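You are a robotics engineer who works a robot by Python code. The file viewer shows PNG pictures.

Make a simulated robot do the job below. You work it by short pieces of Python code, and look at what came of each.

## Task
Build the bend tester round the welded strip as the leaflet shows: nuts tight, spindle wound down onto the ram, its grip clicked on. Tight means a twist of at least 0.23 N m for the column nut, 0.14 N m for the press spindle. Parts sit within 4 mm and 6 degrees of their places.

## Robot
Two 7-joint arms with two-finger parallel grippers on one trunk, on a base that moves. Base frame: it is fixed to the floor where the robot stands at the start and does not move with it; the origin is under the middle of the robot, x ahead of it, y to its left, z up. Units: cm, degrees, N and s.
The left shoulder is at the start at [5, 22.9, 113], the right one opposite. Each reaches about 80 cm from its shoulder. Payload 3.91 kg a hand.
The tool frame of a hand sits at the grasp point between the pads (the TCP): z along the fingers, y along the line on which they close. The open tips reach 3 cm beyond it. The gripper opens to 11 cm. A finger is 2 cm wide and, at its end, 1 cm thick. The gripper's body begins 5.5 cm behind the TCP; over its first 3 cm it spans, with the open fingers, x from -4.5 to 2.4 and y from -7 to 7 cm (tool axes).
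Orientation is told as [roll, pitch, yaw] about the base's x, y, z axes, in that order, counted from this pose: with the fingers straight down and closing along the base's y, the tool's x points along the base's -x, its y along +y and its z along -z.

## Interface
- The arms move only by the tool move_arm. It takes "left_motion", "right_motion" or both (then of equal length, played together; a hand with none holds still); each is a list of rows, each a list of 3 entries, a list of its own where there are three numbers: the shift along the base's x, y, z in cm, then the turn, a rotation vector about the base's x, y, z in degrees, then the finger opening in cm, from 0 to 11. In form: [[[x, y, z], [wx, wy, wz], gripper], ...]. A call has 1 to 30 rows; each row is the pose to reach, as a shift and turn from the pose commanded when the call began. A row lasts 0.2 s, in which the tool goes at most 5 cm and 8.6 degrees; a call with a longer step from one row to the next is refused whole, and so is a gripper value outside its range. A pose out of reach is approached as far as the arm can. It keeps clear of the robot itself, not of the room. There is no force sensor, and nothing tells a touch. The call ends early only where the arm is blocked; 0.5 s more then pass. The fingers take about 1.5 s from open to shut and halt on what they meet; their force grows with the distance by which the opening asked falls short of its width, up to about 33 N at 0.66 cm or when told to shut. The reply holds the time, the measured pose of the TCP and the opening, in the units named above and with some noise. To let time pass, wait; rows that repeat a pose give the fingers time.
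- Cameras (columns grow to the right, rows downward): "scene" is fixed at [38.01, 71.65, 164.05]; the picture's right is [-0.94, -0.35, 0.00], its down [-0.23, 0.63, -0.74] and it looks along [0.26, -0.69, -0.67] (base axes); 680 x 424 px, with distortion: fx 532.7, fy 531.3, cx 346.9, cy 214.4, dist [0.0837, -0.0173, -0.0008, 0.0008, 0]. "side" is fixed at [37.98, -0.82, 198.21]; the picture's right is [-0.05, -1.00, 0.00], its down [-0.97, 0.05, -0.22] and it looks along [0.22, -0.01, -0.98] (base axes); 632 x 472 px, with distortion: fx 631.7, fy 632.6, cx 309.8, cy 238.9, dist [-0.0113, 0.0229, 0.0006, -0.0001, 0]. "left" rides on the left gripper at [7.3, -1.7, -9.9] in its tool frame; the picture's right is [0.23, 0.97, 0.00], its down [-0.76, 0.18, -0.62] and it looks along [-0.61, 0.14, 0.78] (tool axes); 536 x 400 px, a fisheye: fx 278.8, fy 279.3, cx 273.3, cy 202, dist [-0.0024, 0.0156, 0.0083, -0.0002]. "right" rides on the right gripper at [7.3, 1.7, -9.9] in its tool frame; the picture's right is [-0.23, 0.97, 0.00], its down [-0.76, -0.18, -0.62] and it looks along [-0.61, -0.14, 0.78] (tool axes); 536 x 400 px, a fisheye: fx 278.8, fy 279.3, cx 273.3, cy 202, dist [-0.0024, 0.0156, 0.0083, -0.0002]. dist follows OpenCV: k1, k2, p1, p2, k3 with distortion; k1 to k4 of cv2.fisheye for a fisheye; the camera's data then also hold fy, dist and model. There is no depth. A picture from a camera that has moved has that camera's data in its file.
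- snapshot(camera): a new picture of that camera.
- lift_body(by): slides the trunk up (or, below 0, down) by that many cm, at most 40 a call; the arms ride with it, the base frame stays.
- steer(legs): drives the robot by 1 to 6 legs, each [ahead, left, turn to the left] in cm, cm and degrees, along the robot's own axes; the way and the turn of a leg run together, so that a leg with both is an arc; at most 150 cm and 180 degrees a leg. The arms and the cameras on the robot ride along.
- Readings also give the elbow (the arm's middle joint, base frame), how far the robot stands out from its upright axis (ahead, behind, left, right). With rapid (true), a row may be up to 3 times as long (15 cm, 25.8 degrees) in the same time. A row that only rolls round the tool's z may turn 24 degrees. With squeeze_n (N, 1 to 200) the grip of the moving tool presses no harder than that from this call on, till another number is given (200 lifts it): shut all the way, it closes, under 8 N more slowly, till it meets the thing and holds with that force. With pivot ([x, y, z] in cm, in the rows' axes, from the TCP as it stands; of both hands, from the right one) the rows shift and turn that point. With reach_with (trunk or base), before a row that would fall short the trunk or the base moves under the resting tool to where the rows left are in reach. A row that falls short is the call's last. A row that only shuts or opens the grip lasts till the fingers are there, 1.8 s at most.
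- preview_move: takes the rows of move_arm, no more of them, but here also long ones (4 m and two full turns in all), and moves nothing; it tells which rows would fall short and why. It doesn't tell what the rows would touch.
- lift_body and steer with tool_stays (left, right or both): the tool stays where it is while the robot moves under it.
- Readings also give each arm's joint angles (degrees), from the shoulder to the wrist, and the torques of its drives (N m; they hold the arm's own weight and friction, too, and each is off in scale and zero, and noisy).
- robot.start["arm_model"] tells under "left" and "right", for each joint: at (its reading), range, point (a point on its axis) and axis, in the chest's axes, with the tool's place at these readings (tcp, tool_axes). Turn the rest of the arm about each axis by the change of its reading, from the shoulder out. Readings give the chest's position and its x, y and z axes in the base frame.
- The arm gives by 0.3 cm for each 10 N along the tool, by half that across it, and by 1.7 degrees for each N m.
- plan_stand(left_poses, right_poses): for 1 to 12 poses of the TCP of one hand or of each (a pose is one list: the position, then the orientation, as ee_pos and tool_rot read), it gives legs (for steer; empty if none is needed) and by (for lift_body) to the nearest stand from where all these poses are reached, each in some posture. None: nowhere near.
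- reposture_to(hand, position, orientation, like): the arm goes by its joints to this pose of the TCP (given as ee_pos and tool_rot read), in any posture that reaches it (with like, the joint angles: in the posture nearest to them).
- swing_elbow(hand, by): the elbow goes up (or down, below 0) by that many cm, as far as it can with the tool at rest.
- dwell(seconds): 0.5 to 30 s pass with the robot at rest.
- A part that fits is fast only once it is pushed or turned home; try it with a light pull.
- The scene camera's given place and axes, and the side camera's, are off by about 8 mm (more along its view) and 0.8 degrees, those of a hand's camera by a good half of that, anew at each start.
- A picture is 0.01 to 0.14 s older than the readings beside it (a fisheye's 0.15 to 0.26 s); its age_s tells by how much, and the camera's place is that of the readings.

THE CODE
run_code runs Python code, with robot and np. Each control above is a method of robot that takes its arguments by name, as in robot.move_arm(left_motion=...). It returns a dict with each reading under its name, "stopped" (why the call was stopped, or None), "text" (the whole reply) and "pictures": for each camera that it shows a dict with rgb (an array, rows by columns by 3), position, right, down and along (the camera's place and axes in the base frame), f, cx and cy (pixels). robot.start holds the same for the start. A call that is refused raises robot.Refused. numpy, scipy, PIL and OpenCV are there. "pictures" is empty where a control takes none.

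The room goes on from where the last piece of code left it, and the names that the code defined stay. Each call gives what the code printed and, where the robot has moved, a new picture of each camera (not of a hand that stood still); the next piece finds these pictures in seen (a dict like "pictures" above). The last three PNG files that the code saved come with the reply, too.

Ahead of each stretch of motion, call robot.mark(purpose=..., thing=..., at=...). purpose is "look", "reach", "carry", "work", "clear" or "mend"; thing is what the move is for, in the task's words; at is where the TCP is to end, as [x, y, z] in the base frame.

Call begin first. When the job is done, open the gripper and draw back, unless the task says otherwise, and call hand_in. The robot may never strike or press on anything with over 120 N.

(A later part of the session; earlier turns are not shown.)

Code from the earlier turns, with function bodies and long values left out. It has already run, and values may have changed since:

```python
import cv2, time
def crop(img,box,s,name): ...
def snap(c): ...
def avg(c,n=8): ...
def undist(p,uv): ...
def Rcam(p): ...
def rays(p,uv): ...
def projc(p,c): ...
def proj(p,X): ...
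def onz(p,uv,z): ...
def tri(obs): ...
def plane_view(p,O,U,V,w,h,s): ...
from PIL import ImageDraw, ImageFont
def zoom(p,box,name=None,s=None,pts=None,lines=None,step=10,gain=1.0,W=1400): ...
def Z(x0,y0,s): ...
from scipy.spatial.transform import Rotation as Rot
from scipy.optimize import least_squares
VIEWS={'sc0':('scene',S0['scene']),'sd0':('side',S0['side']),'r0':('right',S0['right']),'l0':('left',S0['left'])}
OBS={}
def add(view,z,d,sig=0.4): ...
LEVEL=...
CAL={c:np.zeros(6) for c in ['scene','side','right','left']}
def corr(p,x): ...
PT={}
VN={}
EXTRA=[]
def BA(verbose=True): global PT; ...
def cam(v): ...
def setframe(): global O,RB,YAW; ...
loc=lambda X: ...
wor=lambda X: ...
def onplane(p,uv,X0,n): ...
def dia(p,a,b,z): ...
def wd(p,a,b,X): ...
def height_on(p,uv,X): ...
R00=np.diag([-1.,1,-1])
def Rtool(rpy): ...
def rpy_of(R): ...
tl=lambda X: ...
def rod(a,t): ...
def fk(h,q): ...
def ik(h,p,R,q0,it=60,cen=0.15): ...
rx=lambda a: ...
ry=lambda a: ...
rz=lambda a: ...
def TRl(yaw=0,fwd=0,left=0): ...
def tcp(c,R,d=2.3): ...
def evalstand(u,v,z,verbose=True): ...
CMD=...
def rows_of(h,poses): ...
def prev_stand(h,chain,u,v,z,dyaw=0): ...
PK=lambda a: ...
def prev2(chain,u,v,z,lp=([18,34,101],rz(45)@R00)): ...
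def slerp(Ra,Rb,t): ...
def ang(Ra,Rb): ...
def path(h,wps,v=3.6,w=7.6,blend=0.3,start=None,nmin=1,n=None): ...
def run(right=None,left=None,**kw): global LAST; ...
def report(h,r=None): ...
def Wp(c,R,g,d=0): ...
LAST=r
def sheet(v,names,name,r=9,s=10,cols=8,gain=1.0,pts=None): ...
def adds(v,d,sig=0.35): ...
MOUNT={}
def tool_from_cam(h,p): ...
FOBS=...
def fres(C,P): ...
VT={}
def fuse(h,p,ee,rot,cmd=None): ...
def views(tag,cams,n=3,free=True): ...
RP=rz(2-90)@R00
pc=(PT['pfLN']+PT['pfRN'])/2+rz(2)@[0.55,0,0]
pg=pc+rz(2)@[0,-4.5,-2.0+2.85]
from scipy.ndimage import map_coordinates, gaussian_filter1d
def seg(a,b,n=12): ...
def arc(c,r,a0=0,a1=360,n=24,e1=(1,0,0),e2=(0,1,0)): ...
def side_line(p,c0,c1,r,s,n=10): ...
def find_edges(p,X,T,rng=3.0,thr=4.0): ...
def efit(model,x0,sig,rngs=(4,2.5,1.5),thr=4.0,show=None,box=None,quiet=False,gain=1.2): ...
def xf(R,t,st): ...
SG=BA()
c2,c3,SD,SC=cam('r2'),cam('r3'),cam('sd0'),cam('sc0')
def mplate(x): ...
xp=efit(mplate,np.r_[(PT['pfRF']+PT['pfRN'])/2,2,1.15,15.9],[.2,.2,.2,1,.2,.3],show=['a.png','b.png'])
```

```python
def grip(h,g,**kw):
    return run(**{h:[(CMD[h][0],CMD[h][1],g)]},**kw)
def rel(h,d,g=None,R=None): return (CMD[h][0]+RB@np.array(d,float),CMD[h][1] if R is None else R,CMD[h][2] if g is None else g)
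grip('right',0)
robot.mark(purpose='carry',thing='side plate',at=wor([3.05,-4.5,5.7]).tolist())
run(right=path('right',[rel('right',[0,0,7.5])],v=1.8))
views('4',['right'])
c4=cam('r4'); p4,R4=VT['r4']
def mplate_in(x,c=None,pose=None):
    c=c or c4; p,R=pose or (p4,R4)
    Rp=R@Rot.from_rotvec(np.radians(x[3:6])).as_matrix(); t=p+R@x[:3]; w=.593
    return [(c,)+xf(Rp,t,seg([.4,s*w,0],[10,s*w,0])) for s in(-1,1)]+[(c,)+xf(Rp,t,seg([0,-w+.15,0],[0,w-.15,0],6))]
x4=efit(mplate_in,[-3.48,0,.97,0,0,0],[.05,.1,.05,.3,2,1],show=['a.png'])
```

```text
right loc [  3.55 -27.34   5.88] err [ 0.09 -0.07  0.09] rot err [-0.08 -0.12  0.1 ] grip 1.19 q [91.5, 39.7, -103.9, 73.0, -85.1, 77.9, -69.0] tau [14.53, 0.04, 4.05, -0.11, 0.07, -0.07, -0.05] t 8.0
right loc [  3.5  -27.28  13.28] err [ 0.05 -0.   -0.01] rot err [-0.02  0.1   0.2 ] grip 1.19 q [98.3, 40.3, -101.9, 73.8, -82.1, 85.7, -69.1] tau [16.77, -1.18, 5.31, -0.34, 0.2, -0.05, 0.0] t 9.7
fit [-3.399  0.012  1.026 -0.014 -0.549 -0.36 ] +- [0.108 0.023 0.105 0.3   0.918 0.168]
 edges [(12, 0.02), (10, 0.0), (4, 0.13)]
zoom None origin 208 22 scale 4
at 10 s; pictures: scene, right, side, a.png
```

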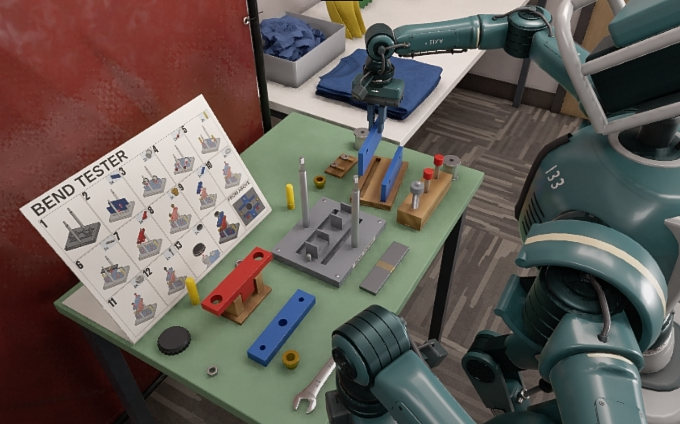

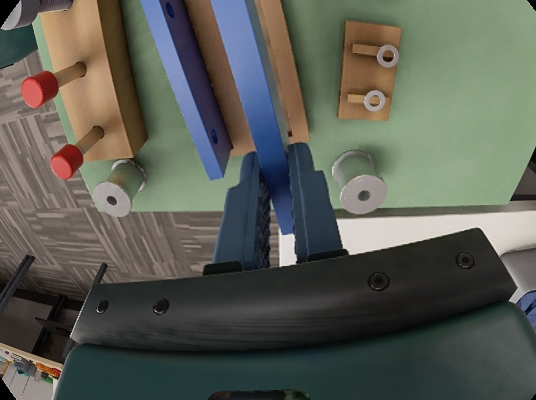

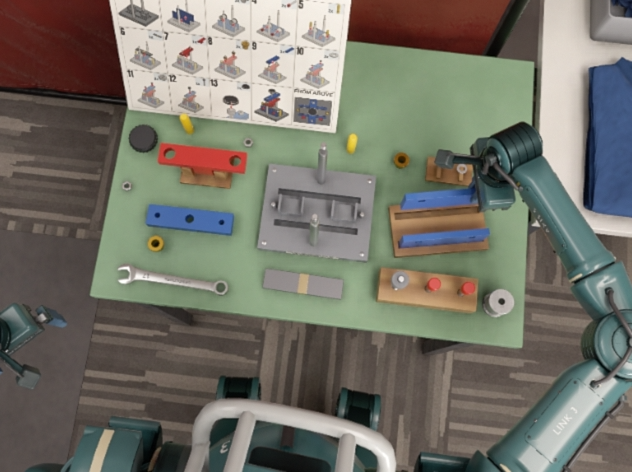

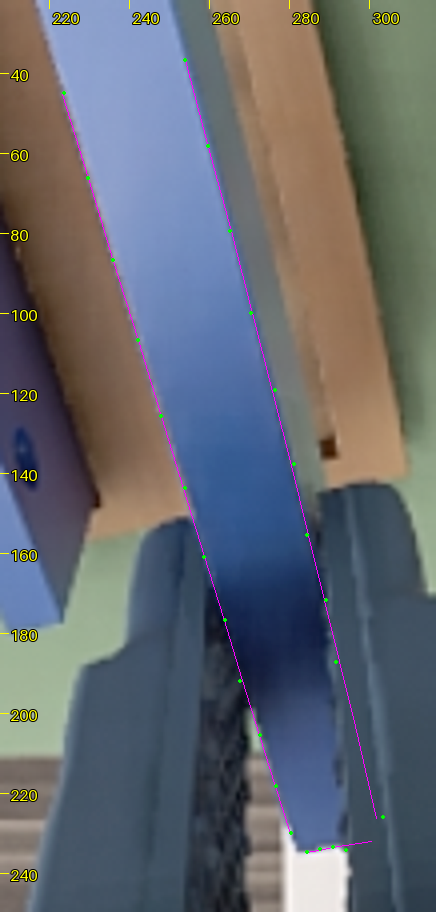

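```python
RPl=RB@TRl(-90)
run(right=path('right',[(wor([2.2,-10.5,13.2]),RPl,0)],v=3.0))
views('5',['right','scene','side'])
sheet('r5','rolN wash1 wash2 bushR pin1 pin2 spin bNR bFR boNR boFR snNR snFR sfFR studR yelR pnLF pnLN pnRF pnRN stFR stNR'.split(),'a.png',s=6)
zoom(VIEWS['r5'][1],(90,0,380,150),'b.png',s=5,gain=1.3)
zoom(VIEWS['sc5'][1],(280,120,390,260),'c.png',s=8,gain=1.3)
```

```text
right loc [  2.34 -10.59  13.13] err [ 0.14 -0.09 -0.07] rot err [-0.    0.2   0.06] grip 1.19 q [98.7, 21.2, -101.5, 73.5, -79.8, 84.3, -39.2] tau [16.97, -0.08, 5.36, -0.76, 0.18, -0.18, -0.12] t 11.7
zoom b.png origin 90 0 scale 5
zoom c.png origin 280 120 scale 8
at 12 s; pictures: scene, right, side, a.png, b.png, c.png
```

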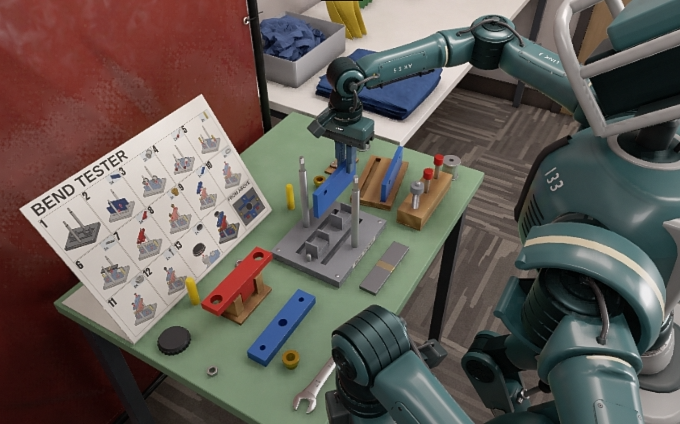

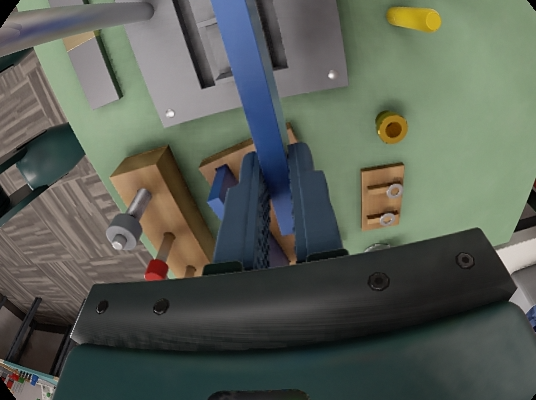

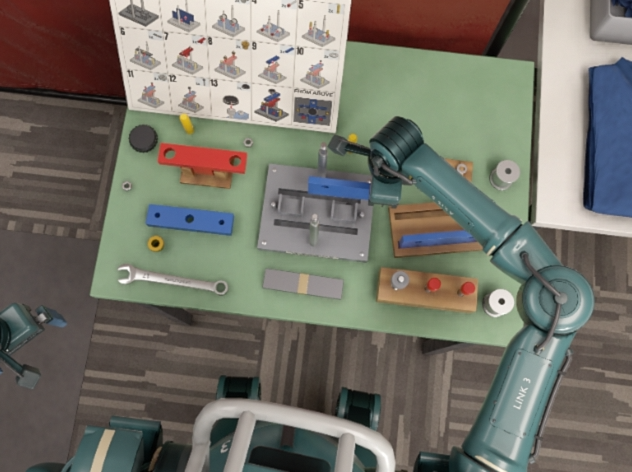

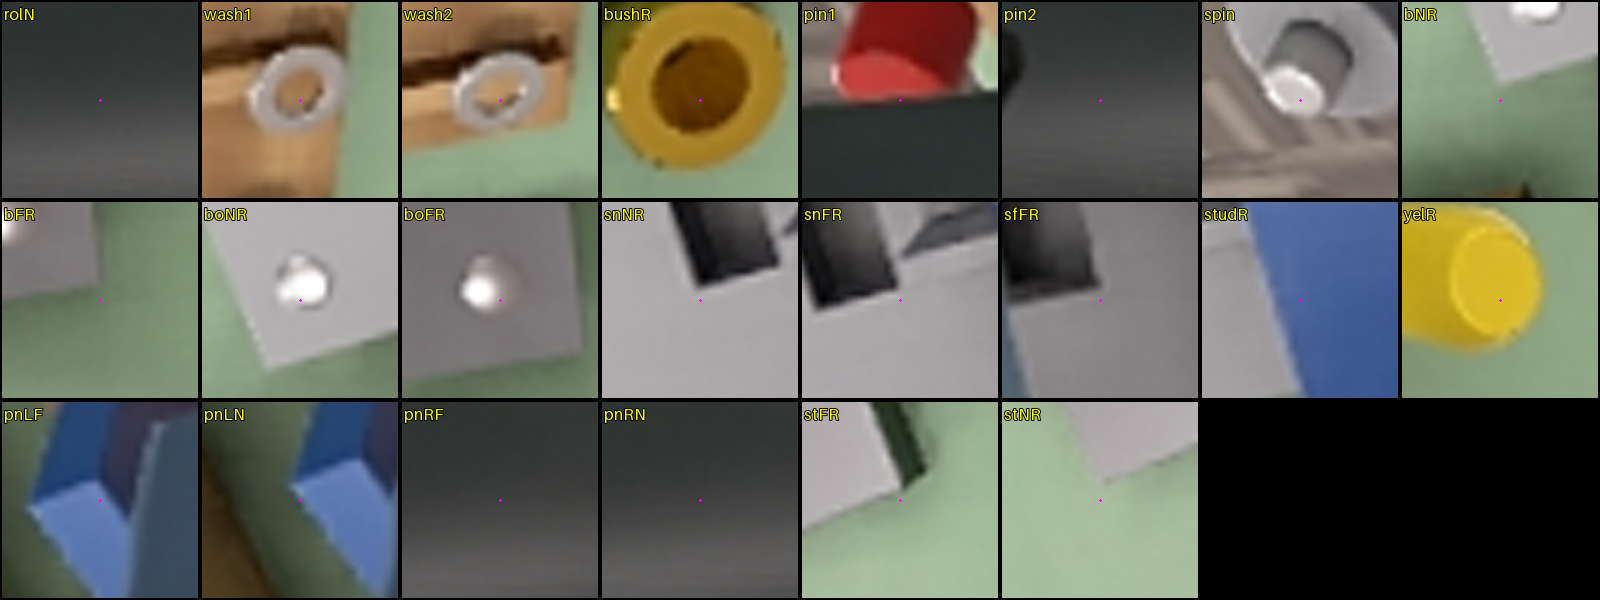

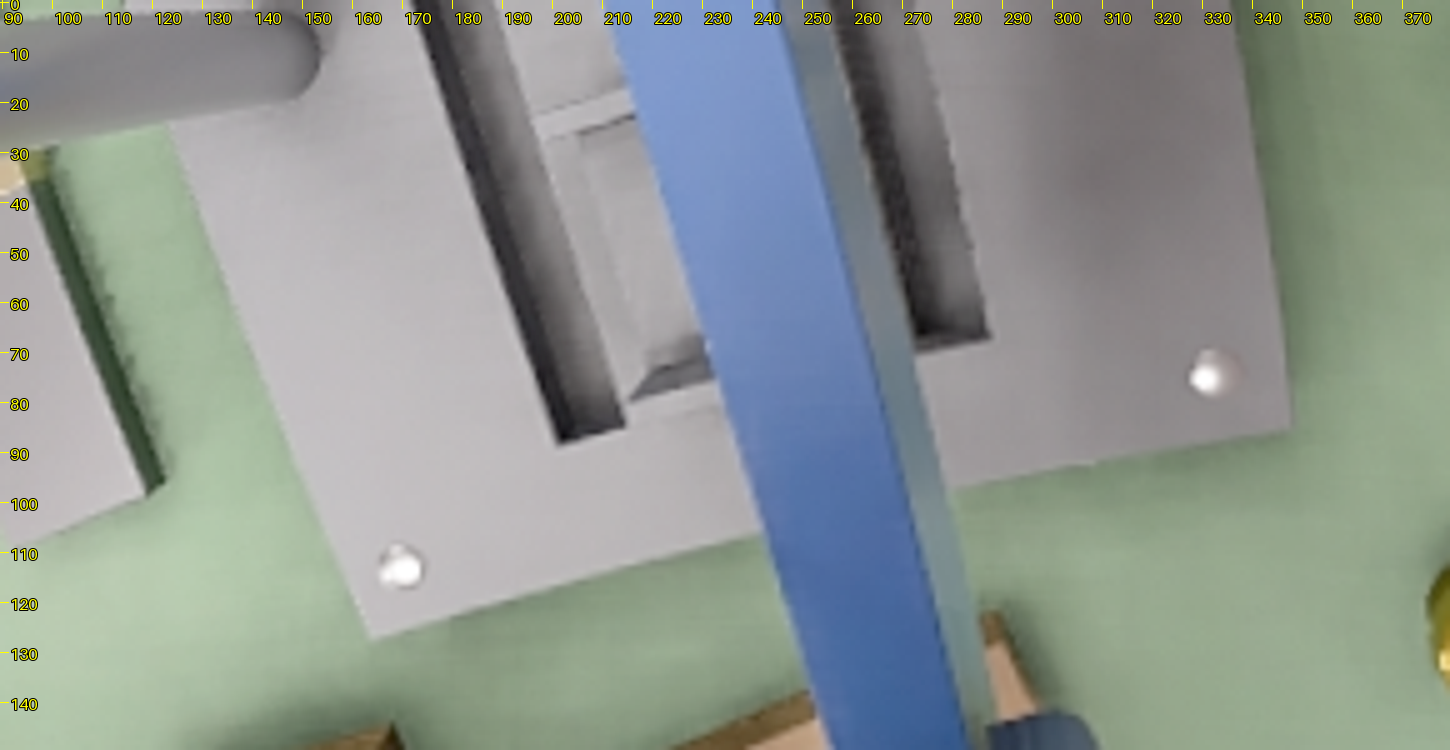

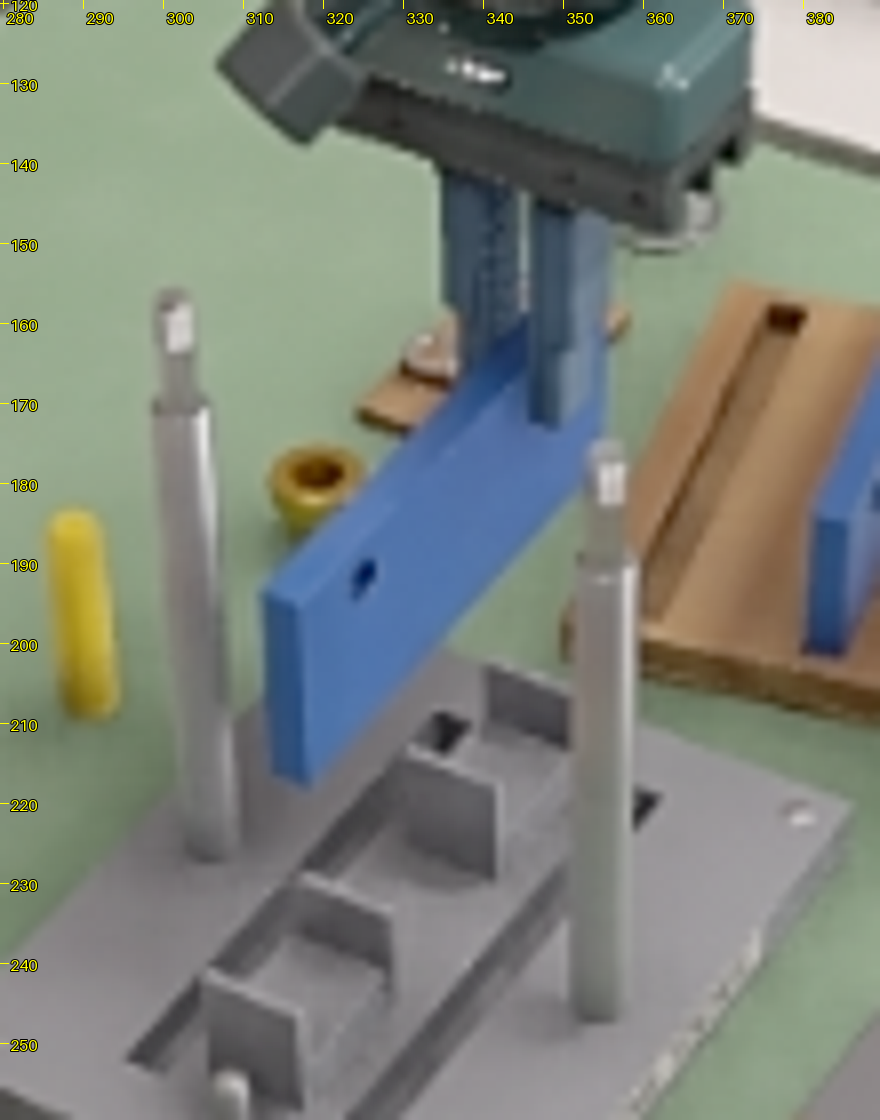

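```python
adds('r5',dict(wash1=(298,89),wash2=(499,90),bushR=(700,84),spin=(1296,91),boNR=(303,284),boFR=(491,283),yelR=(1494,283),pnLF=(100,479),pnLN=(290,487),stFR=(902,488),stNR=(1105,486)),0.35)
add('r5',Z(90,0,5),dict(bNR=(370,640),bFR=(1291,429),snNR=(557,445),snFR=(627,427),sfFR=(991,338)),0.3)
sheet('r4','rolN rolF wash1 wash2 pin1 pin2 pnRF pnRN'.split(),'a.png',s=6)
SG=BA(); setframe(); print(O,YAW,SG['snNR'])
print(tool_from_cam('right',seen['right'])[0],LAST['right_ee_pos'],CMD['right'][0])
```

```text
scene [ 0.06  0.59 -0.34 -0.05 -0.06  0.05] +- [0.24 0.23 0.17 0.1  0.11 0.09]
side [-0.13 -0.13 -0.78  0.37  0.3  -0.13] +- [0.28 0.29 0.16 0.14 0.13 0.06]
right [-0.25 -0.1   0.19 -0.18 -0.01 -0.05] +- [0.02 0.08 0.11 0.07 0.06 0.05]
left [ 0.31 -0.16 -0.14  0.01  0.34 -0.05] +- [0.03 0.08 0.11 0.08 0.07 0.06]
sc0 rms 0.29  [('cLF', [-0.5, -0.9])]
sd0 rms 0.20  []
r0 rms 0.31 [ 0.02  0.01  0.   -0.01  0.03  0.01] []
l0 rms 0.28 [-0.01  0.   -0.   -0.   -0.02 -0.  ] []
r1 rms 0.17 [-0.01 -0.03  0.    0.02 -0.03 -0.01] []
l1 rms 0.20 [ 0.01  0.   -0.01 -0.01  0.01 -0.  ] []
r2 rms 0.12 [-0.   -0.06 -0.02  0.06  0.   -0.01] []
l2 rms 0.11 [ 0.01 -0.01  0.01  0.01  0.03  0.01] []
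r3 rms 0.10 [ 0.    0.01  0.01 -0.01  0.01 -0.01] []
r5 rms 0.14 [ 0.02  0.11  0.01 -0.07  0.01  0.02] []
[70.31 -4.33 81.97] -9.531270655289415 [0.04 0.04 0.14]
[ 70.74 -15.11  95.25] [70.83, -15.2, 95.18] [ 70.71 -15.09  95.25]
at 12 s; pictures: a.png
```

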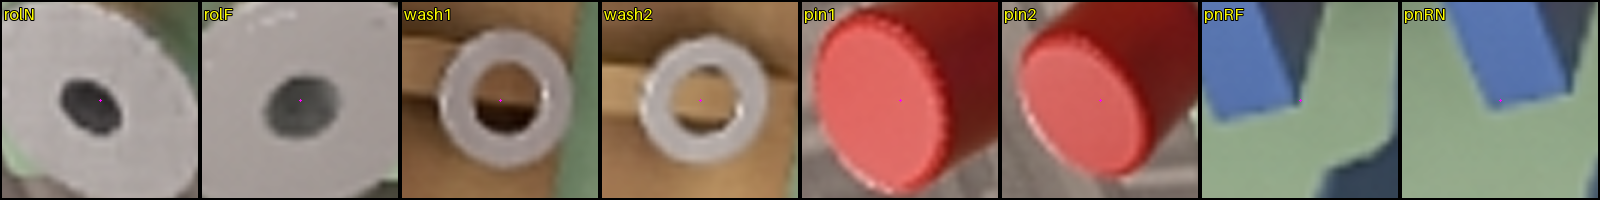

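```python
adds('r4',dict(rolN=(91,106),rolF=(301,106),wash1=(506,97),wash2=(705,99),pin1=(879,107),pin2=(1083,107),pnRF=(1296,105),pnRN=(1490,112)),0.3)
import inspect
_ls=least_squares
VNS=np.array([.06,.06,.06,.05,.05,.05])
BA.__code__=BA.__code__.replace(co_consts=tuple((.06,.06,.06,.05,.05,.05) if c==(.03,.03,.03,.05,.05,.05) else c for c in BA.__code__.co_consts))
print([c for c in BA.__code__.co_consts if isinstance(c,tuple)])
SG=BA(); setframe(); print(O,YAW,SG['snNR'])
c5,SD,SC=cam('r5'),cam('sd0'),cam('sc0')
def mbase(x):
    t=O+RB@x[:3]; R=RB@rz(x[3]); a,b,s0,s1,sl=x[4:9]; M=[]
    S=lambda c,p,q,n=10:(c,)+xf(R,t,seg(list(p)+[0],list(q)+[0],n))
    M+=[S(c5,(-a+.3,-b),(-1.5,-b)),S(c5,(3,-b),(a-.3,-b)),S(c5,(-a,-b+.3),(-a,-2)),S(c5,(a,-b+.3),(a,-3.5)),S(c5,(-s1,-sl+.3),(-s1,-1.5)),S(c5,(-s0,-sl+.2),(-s0,-6.5),4),S(c5,(s1,-sl+.3),(s1,-2.6)),S(c5,(-s1+.25,-sl),(-s0-.25,-sl),5),S(c5,(s0+.25,-sl),(s1-.25,-sl),5)]
    M+=[S(SD,(s1,-7.5),(s1,7.5)),S(SD,(-s0,-7.5),(-s0,-1.5)),S(SD,(-s0,1.5),(-s0,7.5)),S(SD,(-s1,-7.5),(-s1,-1.5)),S(SD,(-s1,1.5),(-s1,7.5))]+[S(SD,(k*(s0+.4),j*sl),(k*(s1-.4),j*sl),3) for k in(-1,1) for j in(-1,1)]
    return M
xb=efit(mbase,[0,0,0,0,8.4,10.5,2.45,3.72,8.05],[.1,.1,.03,.5,.2,.2,.2,.2,.2],rngs=(2,1.5),show=['a.png','b.png'])
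# held plate: hand camera + fixed cameras
def true_tool(v):
    h=VIEWS[v][0]; c=cam(v); m=corr(MOUNT[h],CAL[h]); R=Rcam(c)@Rcam(m).T; return c['position']-R@m['position'],R
p5,R5=true_tool('r5'); s5,d5=cam('sc5'),cam('sd5')
def mpl(x):
    Rp=R5@Rot.from_rotvec(np.radians(x[3:6])).as_matrix(); t=p5+R5@x[:3]; w=.595; Hh=x[6]
    S=lambda c,p,q,n=10:(c,)+xf(Rp,t,seg(p,q,n))
    return [S(c5,[.4,-w,0],[10,-w,0]),S(c5,[4,w,0],[10,w,0]),S(c5,[0,-w+.1,0],[0,0,0],4),S(c5,[3,w,Hh],[10,w,Hh]),
      S(s5,[7,w,0],[15.5,w,0]),S(s5,[16,-w+.3,0],[16,w-.3,0],3),S(s5,[16,-w,1],[16,-w,5]),S(s5,[4,-w,Hh],[15.5,-w,Hh]),S(s5,[16,-w+.3,Hh],[16,w-.3,Hh],3),S(d5,[16,-w+.3,0],[16,w-.3,0],3),S(d5,[8,w,0],[15.5,w,0])]
xq=efit(mpl,[-3.45,0,.97,0,0,0,6.0],[.05,.1,.08,.5,2,1,.5],show=['c0.png','c.png'])
```

```text
[('left', 'right'), ('loss', 'f_scale', 'x_scale'), (False,)]
scene [ 0.03  0.57 -0.35 -0.04 -0.04  0.06] +- [0.24 0.23 0.17 0.1  0.11 0.09]
side [-0.13 -0.11 -0.8   0.38  0.32 -0.11] +- [0.28 0.29 0.16 0.14 0.13 0.06]
right [-0.25 -0.11  0.18 -0.21 -0.01 -0.03] +- [0.02 0.08 0.11 0.07 0.06 0.05]
left [ 0.32 -0.17 -0.16 -0.02  0.3  -0.06] +- [0.03 0.08 0.11 0.08 0.07 0.06]
sc0 rms 0.29  [('cLF', [-0.5, -0.9])]
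sd0 rms 0.20  []
r0 rms 0.32 [ 0.02  0.01  0.   -0.01  0.03  0.01] []
l0 rms 0.29 [-0.01  0.   -0.   -0.   -0.02 -0.01] []
r1 rms 0.16 [-0.01 -0.03 -0.    0.02 -0.03 -0.01] []
l1 rms 0.20 [ 0.01  0.01 -0.01 -0.01  0.01  0.  ] []
r2 rms 0.16 [-0.01 -0.02 -0.05  0.06 -0.   -0.03] []
l2 rms 0.10 [ 0.01 -0.01  0.01  0.01  0.03  0.01] []
r3 rms 0.11 [-0.    0.04 -0.01 -0.03  0.01 -0.01] []
r4 rms 0.17 [ 0.02 -0.09  0.19  0.01  0.01  0.04] []
r5 rms 0.14 [ 0.02  0.15 -0.   -0.07  0.01  0.01] []
[70.3  -4.34 82.02] -9.545818566275331 [0.04 0.04 0.14]
fit [ 0.06  -0.016 -0.061 -0.113  8.493 10.477  2.479  3.745  8.033] +- [0.008 0.016 0.03  0.063 0.015 0.02  0.015 0.008 0.017]
 edges [(10, 0.01), (10, 0.01), (10, -0.01), (10, -0.09), (10, 0.04), (4, -0.09), (10, -0.03), (5, 0.11), (5, -0.12), (10, 0.06), (10, 0.04), (10, 0.07), (10, -0.03), (10, 0.02), (3, 0.01), (3, 0.0), (3, 0.03), (3, -0.01)]
zoom None origin 115 0 scale 4
zoom None origin 258 173 scale 9
fit [-3.331 -0.009  0.954 -0.137 -0.612 -0.072  6.3  ] +- [0.035 0.016 0.036 0.138 0.202 0.11  0.051]
 edges [(9, 0.06), (10, -0.5), (4, -0.04), (10, 0.03), (10, 0.02), (3, -0.21), (10, -0.06), (10, 0.01), (3, -0.04), (3, 0.43), (10, 0.22)]
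zoom None origin 208 13 scale 3
zoom None origin 298 155 scale 11
at 12 s; pictures: b.png, c0.png, c.png
```

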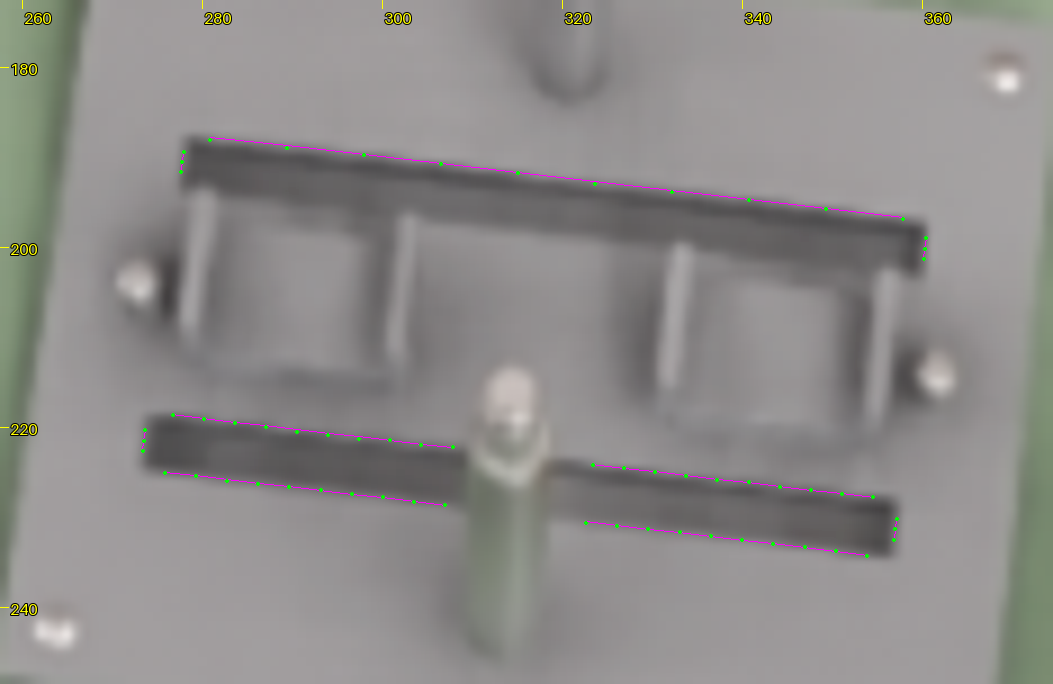

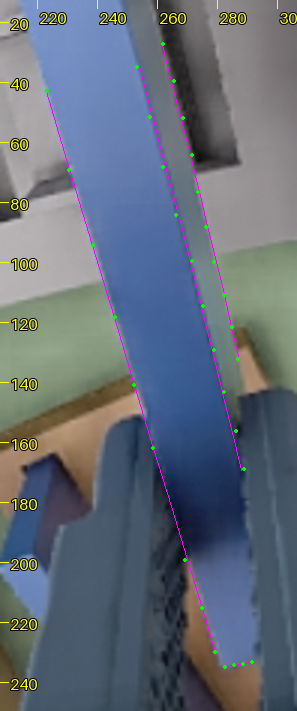

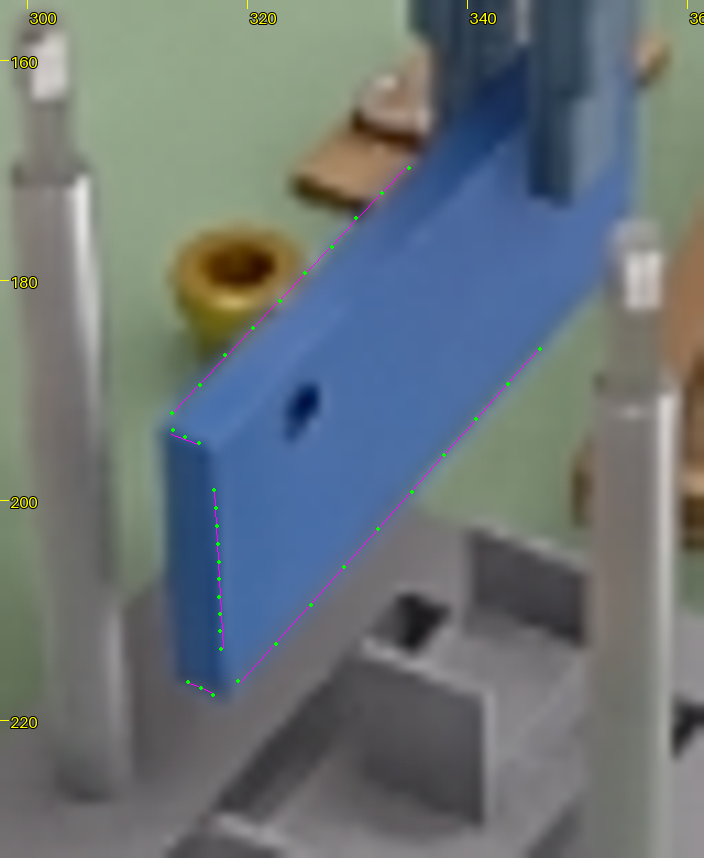

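```python
def shift(a,b,box):
    x0,y0,x1,y1=box; A=cv2.cvtColor(a[y0:y1,x0:x1],cv2.COLOR_RGB2GRAY).astype(np.float32); B=cv2.cvtColor(b[y0:y1,x0:x1],cv2.COLOR_RGB2GRAY).astype(np.float32)
    w=np.eye(2,3,dtype=np.float32); _,w=cv2.findTransformECC(A,B,w,cv2.MOTION_TRANSLATION); return w[:,2]
for i in range(3):
    p=snap('right'); print(p['age_s'],p['position'],shift(VIEWS['r5'][1]['rgb'],p['rgb'],(350,90,430,240)),shift(seen['right']['rgb'],p['rgb'],(350,90,430,240)))
print(seen['right']['position'],seen['right']['age_s'])
```

```text
0.213 [ 73.62  -8.2  105.14] [-0.  0.] [0.   0.01]
0.213 [ 73.62  -8.2  105.14] [-0.01  0.01] [-0.    0.01]
0.213 [ 73.62  -8.2  105.14] [-0.01  0.01] [-0.01  0.01]
[ 73.62  -8.2  105.14] 0.213
at 12 s; pictures: none, as the robot has not moved
```

```python
VSIG={'r2':.12,'r4':.2,'r5':.2,'l2':.1}
def BA(verbose=True):
    cams=list(CAL); hv=[v for v in VIEWS if VIEWS[v][0] in('left','right') and any(w==v for w,_ in OBS)]
    names=sorted({k for _,k in OBS})
    for n in names:
        if n not in PT:
            o=[(cam(v),uv) for (v,k),(uv,s) in OBS.items() if k==n]
            PT[n]=tri(o)[0] if len(o)>1 else onz(o[0][0],o[0][1],84)[0]
    ix={n:i for i,n in enumerate(names)}
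    byv={v:[(ix[k],uv,s) for (w,k),(uv,s) in OBS.items() if w==v] for v in VIEWS}
    byv={v:(np.array([a[0] for a in l]),np.array([a[1] for a in l]),np.array([a[2] for a in l])) for v,l in byv.items() if l}
    x0=np.r_[np.concatenate([CAL[c] for c in cams]),np.concatenate([VN.get(v,np.zeros(6)) for v in hv]),np.concatenate([PT[n] for n in names])]
    nh=len(hv)
    def un(x): return dict(zip(cams,x[:24].reshape(4,6))),dict(zip(hv,x[24:24+6*nh].reshape(-1,6))),x[24+6*nh:].reshape(-1,3)
    def res(x,det=False):
        C,V,X=un(x); r=[]; D={}
        for v,(i,uv,s) in byv.items():
            c,p=VIEWS[v]; q=corr(p,C[c]+(V[v] if v in V else 0))
            e=proj(q,X[i])-uv; r.append((e/s[:,None]).ravel()); D[v]=(i,e)
        for c in cams: r.append(C[c]/(np.array([.5,.5,.8,.5,.5,.5]) if c in('scene','side') else np.array([.28,.28,.4,.3,.3,.3])))
        for v in hv: s=VSIG.get(v,.045); r.append(V[v]/np.array([s,s,s,s*1.1,s*1.1,s*1.1]))
        for g,s in LEVEL:
            z=X[[ix[n] for n in g if n in ix],2]; r.append((z-z.mean())/s)
        for f in EXTRA: r.append(np.atleast_1d(f(C,{n:X[ix[n]] for n in names})))
        return D if det else np.concatenate(r)
    s=least_squares(res,x0,loss='soft_l1',f_scale=2.0,x_scale='jac',ftol=1e-6)
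    C,V,X=un(s.x)
    for c in cams: CAL[c]=C[c].copy()
    for v in hv: VN[v]=V[v].copy()
    for n in names: PT[n]=X[ix[n]].copy()
    cov=np.linalg.pinv(s.jac.T@s.jac); sg=np.sqrt(np.diag(cov))
    if verbose:
        for j,c in enumerate(cams): print(c,CAL[c],'+-',sg[6*j:6*j+6])
        for v,(i,e) in res(s.x,True).items():
            print(v,'rms %.2f'%np.sqrt((e**2).mean()),VN.get(v,''),[(names[a],np.round(b,1).tolist()) for a,b in zip(i,e) if np.linalg.norm(b)>1.0])
    return {n:sg[24+6*nh:].reshape(-1,3)[ix[n]] for n in names}
SG=BA(); setframe(); c5,SD,SC=cam('r5'),cam('sd0'),cam('sc0')
xb=efit(mbase,[0,0,0,0,8.5,10.5,2.48,3.74,8.04],[.1,.1,.03,.5,.02,.02,.2,.2,.2],rngs=(2,1.5))
O=O+RB@xb[:3]; YAW+=xb[3]; RB=rz(YAW); print(O,YAW)
def path(h,wps,v=3.6,w=7.6,blend=0.3,start=None,nmin=1,n=None,soft=True):
    W=[tuple(start or CMD[h])]+[(np.array(p,float),R,g) for p,R,g in wps]
    L=np.array([max(np.linalg.norm(b[0]-a[0])/v,ang(a[1],b[1])/w,1e-3) for a,b in zip(W,W[1:])]); S=np.r_[0,np.cumsum(L)]
    def raw(s):
        i=min(np.searchsorted(S,s,'right')-1,len(L)-1); t=(s-S[i])/L[i]; a,b=W[i],W[i+1]
        return a[0]+t*(b[0]-a[0]),slerp(a[1],b[1],t),a[2]+t*(b[2]-a[2])
    def at(s):
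        for i in range(1,len(L)):
            r=min(blend*L[i-1],blend*L[i],2.0)
            if abs(s-S[i])<r:
                t=(s-S[i]+r)/(2*r); a=raw(S[i]-r); b=W[i]; c=raw(S[i]+r)
                return (1-t)**2*a[0]+2*t*(1-t)*b[0]+t*t*c[0],slerp(slerp(a[1],b[1],t),slerp(b[1],c[1],t),t),raw(s)[2]
        return raw(s)
    T=S[-1]; head=[.35,.75]; tail=[.65,.3,.08,.015] if soft else [.7,.3]
    def prof(N):
        sp=np.ones(N)
        for i,a in enumerate(head[:N]): sp[i]=min(sp[i],a)
        for i,a in enumerate(tail[::-1][:N]): sp[N-1-i]=min(sp[N-1-i],a)
        return sp
    N=max(nmin,n or 1,3 if soft else 1)
    while prof(N).sum()<T: N+=1
    sp=prof(N); s=np.cumsum(sp)/sp.sum()*T
    return [at(min(x,T)) for x in s]
RPl=RB@rx(0.4)@TRl(-90)
run(right=path('right',[(wor([3.11,-4.5,13.0]),RPl,0),(wor([3.11,-4.5,8.1]),RPl,0)],v=2.2,blend=.25))
views('6',['right','scene','side'])
zoom(VIEWS['r6'][1],(130,0,420,250),'a.png',s=5,gain=1.3)
zoom(VIEWS['sc6'][1],(270,140,380,270),'b.png',s=9,gain=1.3)
```

```text
scene [ 0.07  0.6  -0.34 -0.03 -0.05  0.04] +- [0.25 0.24 0.2  0.11 0.12 0.1 ]
side [-0.07 -0.13 -0.76  0.37  0.29 -0.14] +- [0.28 0.29 0.17 0.14 0.13 0.08]
right [-0.25 -0.11  0.19 -0.2  -0.02 -0.07] +- [0.02 0.08 0.11 0.08 0.07 0.07]
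left [ 0.32 -0.16 -0.15  0.02  0.29 -0.08] +- [0.03 0.08 0.11 0.09 0.08 0.07]
sc0 rms 0.29  [('cLF', [-0.5, -0.9])]
sd0 rms 0.19  []
r0 rms 0.32 [ 0.02  0.03  0.01 -0.    0.02  0.01] []
l0 rms 0.29 [-0.01  0.01 -0.   -0.   -0.01 -0.  ] []
r1 rms 0.15 [-0.02 -0.04  0.01  0.   -0.02 -0.  ] []
l1 rms 0.19 [ 0.02  0.01 -0.01 -0.01  0.02  0.  ] []
r2 rms 0.13 [-0.01 -0.04 -0.04  0.06  0.03 -0.05] []
l2 rms 0.09 [ 0.03 -0.03  0.03  0.03  0.03  0.02] []
r3 rms 0.10 [-0.    0.04  0.   -0.01  0.01 -0.01] []
r4 rms 0.09 [ 0.06 -0.17  0.24 -0.11 -0.05  0.  ] []
r5 rms 0.13 [ 0.05  0.18  0.01 -0.05 -0.05  0.04] []
fit [ 0.068 -0.013 -0.074 -0.144  8.507 10.493  2.483  3.75   8.042] +- [0.008 0.014 0.027 0.062 0.012 0.015 0.015 0.008 0.015]
 edges [(10, 0.04), (10, 0.01), (10, 0.01), (10, -0.07), (10, 0.04), (4, -0.1), (10, -0.06), (5, 0.09), (5, -0.16), (10, 0.11), (10, 0.02), (10, 0.09), (10, -0.06), (10, 0.02), (3, -0.04), (3, 0.05), (3, 0.1), (3, -0.04)]
[70.36 -4.38 81.93] -9.67321377113735
right loc [ 3.24 -4.57  8.22] err [ 0.13 -0.07  0.12] rot err [ 1.   -0.2  -0.13] grip 1.2 q [92.4, 11.0, -102.0, 63.6, -81.9, 79.6, -38.1] tau [15.24, -0.78, 3.28, -0.06, -0.14, -0.02, 0.01] t 13.7
zoom a.png origin 130 0 scale 5
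zoom b.png origin 270 140 scale 9
at 14 s; pictures: scene, right, side, a.png, b.png
```

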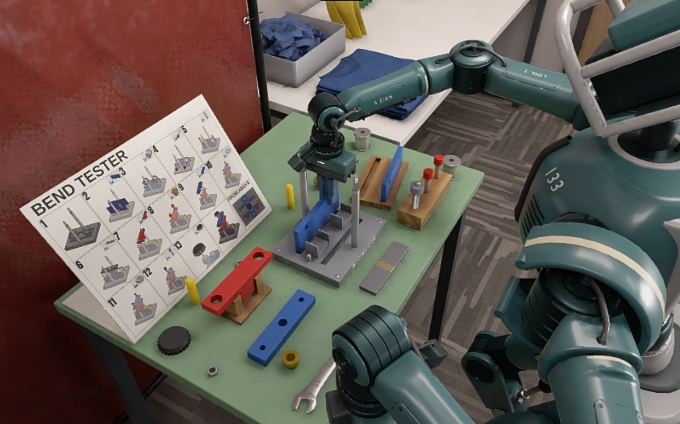

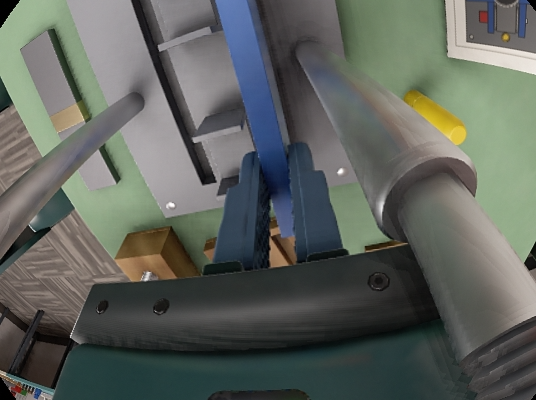

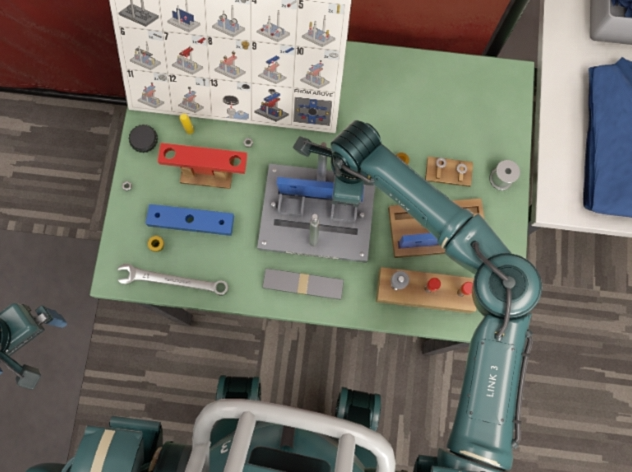

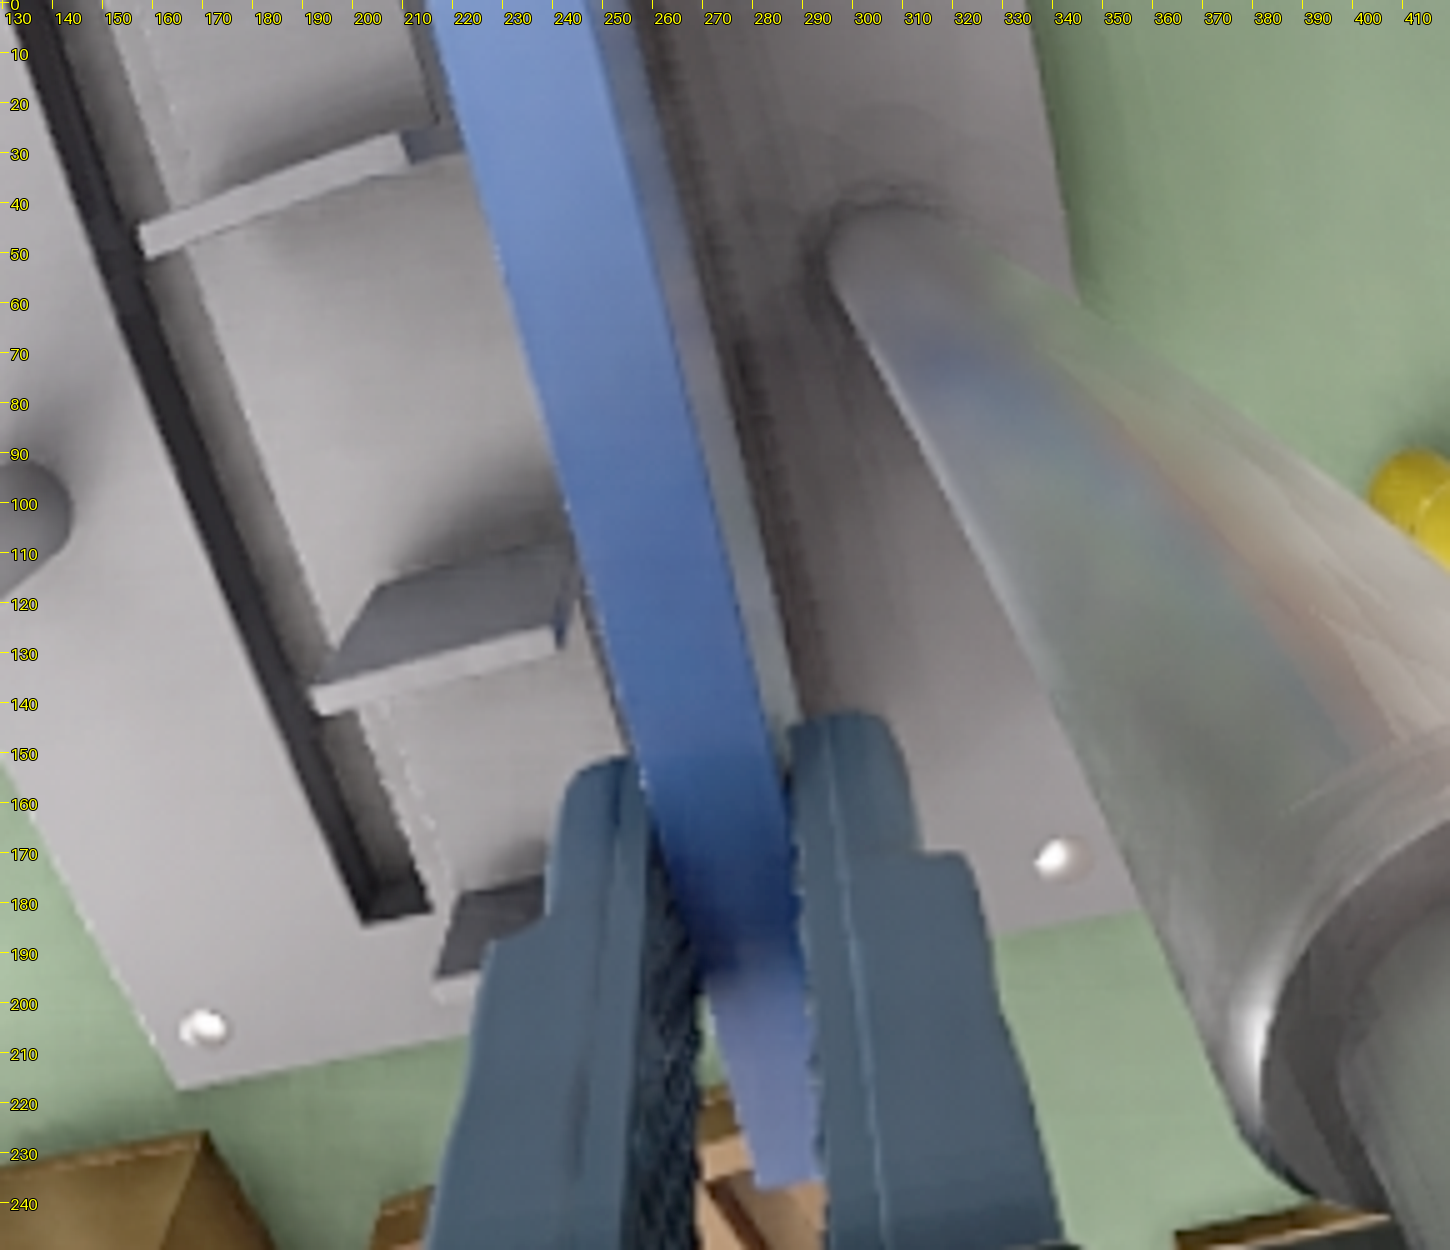

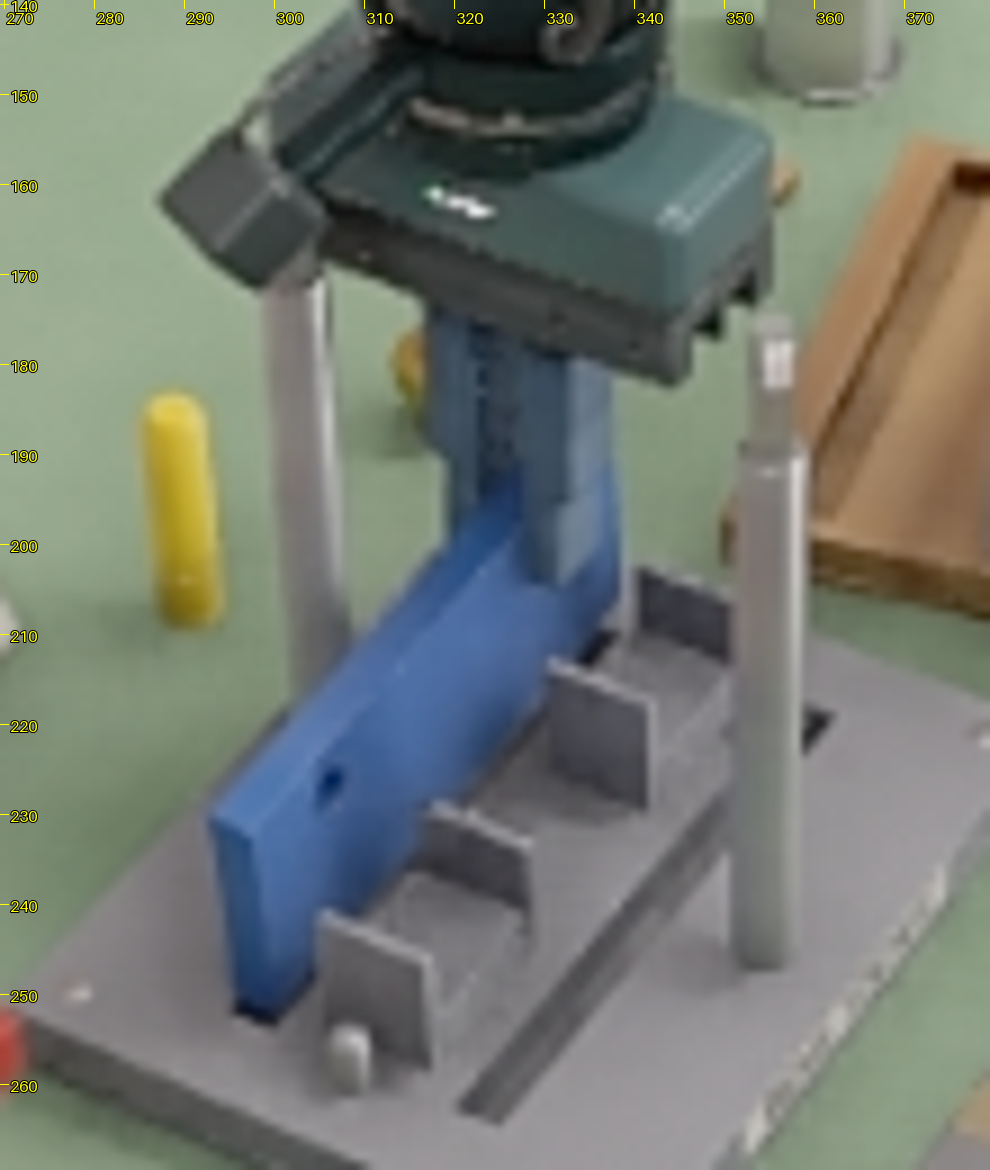

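```python
def base_edges(c,sel=None):
    a,b,s0,s1,sl=8.5,10.5,2.48,3.745,8.04
    E=dict(rN=((-a+.3,-b,0),(-4,-b,0)),rF=((5.8,-b,0),(a-.8,-b,0)),near=((-a,-b+.3,0),(-a,-4,0)),far=((a,0,0),(a,2.5,0)),snN=((-s1,-sl+.3,0),(-s1,2.5,0)),snF=((-s0,-sl+.2,0),(-s0,-5.5,0)),snR=((-s1+.25,-sl,0),(-s0-.25,-sl,0)))
    return [(c,)+xf(RB,O,seg(p,q,10)) for k,(p,q) in E.items() if sel is None or k in sel]
def camfit(v,edges,sig=(.15,.15,.15,.15,.15,.15),**kw):
    h,p=VIEWS[v]
    x=efit(lambda x:edges(corr(p,CAL[h]+x)),np.zeros(6),sig,**kw); VN[v]=x; pt,Rt=true_tool(v)
    print(v,'tool loc',loc(pt),'vs cmd',(pt-CMD[h][0])@RB,'rot',np.degrees(Rot.from_matrix(Rt@CMD[h][1].T).as_rotvec())@RB)
    return pt,Rt
p5,R5=camfit('r6',base_edges,show=['a.png'])
c5,s5,d5=cam('r6'),cam('sc6'),cam('sd6')
def mpl(x):
    Rp=R5@Rot.from_rotvec(np.radians(x[3:6])).as_matrix(); t=p5+R5@x[:3]; w=.595; Hh=x[6]
    S=lambda c,p,q,n=10:(c,)+xf(Rp,t,seg(p,q,n))
    return [S(c5,[.4,-w,0],[10,-w,0]),S(c5,[4,w,0],[10,w,0]),S(c5,[0,-w+.1,0],[0,0,0],4),S(c5,[3,w,Hh],[10,w,Hh]),
      S(s5,[7,w,0],[15.5,w,0]),S(s5,[16,-w+.3,0],[16,w-.3,0],3),S(s5,[16,-w,1],[16,-w,5]),S(s5,[16,w,1],[16,w,5]),S(d5,[16,-w+.3,0],[16,w-.3,0],3),S(d5,[10,w,0],[15.5,w,0])]
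xq=efit(mpl,[-3.48,0,.75,0,-2,0,6.3],[.3,.1,.3,.5,4,1,.05],show=['b.png','c.png'])
Rp=R5@Rot.from_rotvec(np.radians(xq[3:6])).as_matrix(); t=p5+R5@xq[:3]
print(loc(np.array([[0,0,0],[16,0,0],[0,0,6.3],[16,0,6.3]])@Rp.T+t))
```

```text
fit [ 0.005  0.137 -0.036  0.091  0.059  0.051] +- [0.045 0.052 0.038 0.135 0.127 0.06 ]
 edges [(10, -0.0), (9, 0.14), (10, 0.08), (10, 0.06), (10, -0.03), (10, -0.08), (10, 0.03)]
zoom None origin 117 0 scale 4
r6 tool loc [ 3.21 -4.63  8.29] vs cmd [ 0.1  -0.13  0.19] rot [ 1.05 -0.22 -0.14]
fit [-3.334  0.009  0.78   0.018 -5.154 -0.159  6.298] +- [0.032 0.016 0.035 0.1   0.224 0.114 0.05 ]
 edges [(10, 0.08), (10, -0.23), (4, -0.0), (10, 0.04), (10, -0.06), (3, -0.03), (9, -0.16), (10, 0.03), (3, -0.11), (10, 0.1)]
zoom None origin 211 20 scale 4
zoom None origin 278 188 scale 12
[[ 3.21 -7.94  7.43]
 [ 3.21  8.02  6.4 ]
 [ 3.23 -8.35  1.14]
 [ 3.23  7.62  0.11]]
at 14 s; pictures: a.png, b.png, c.png
```

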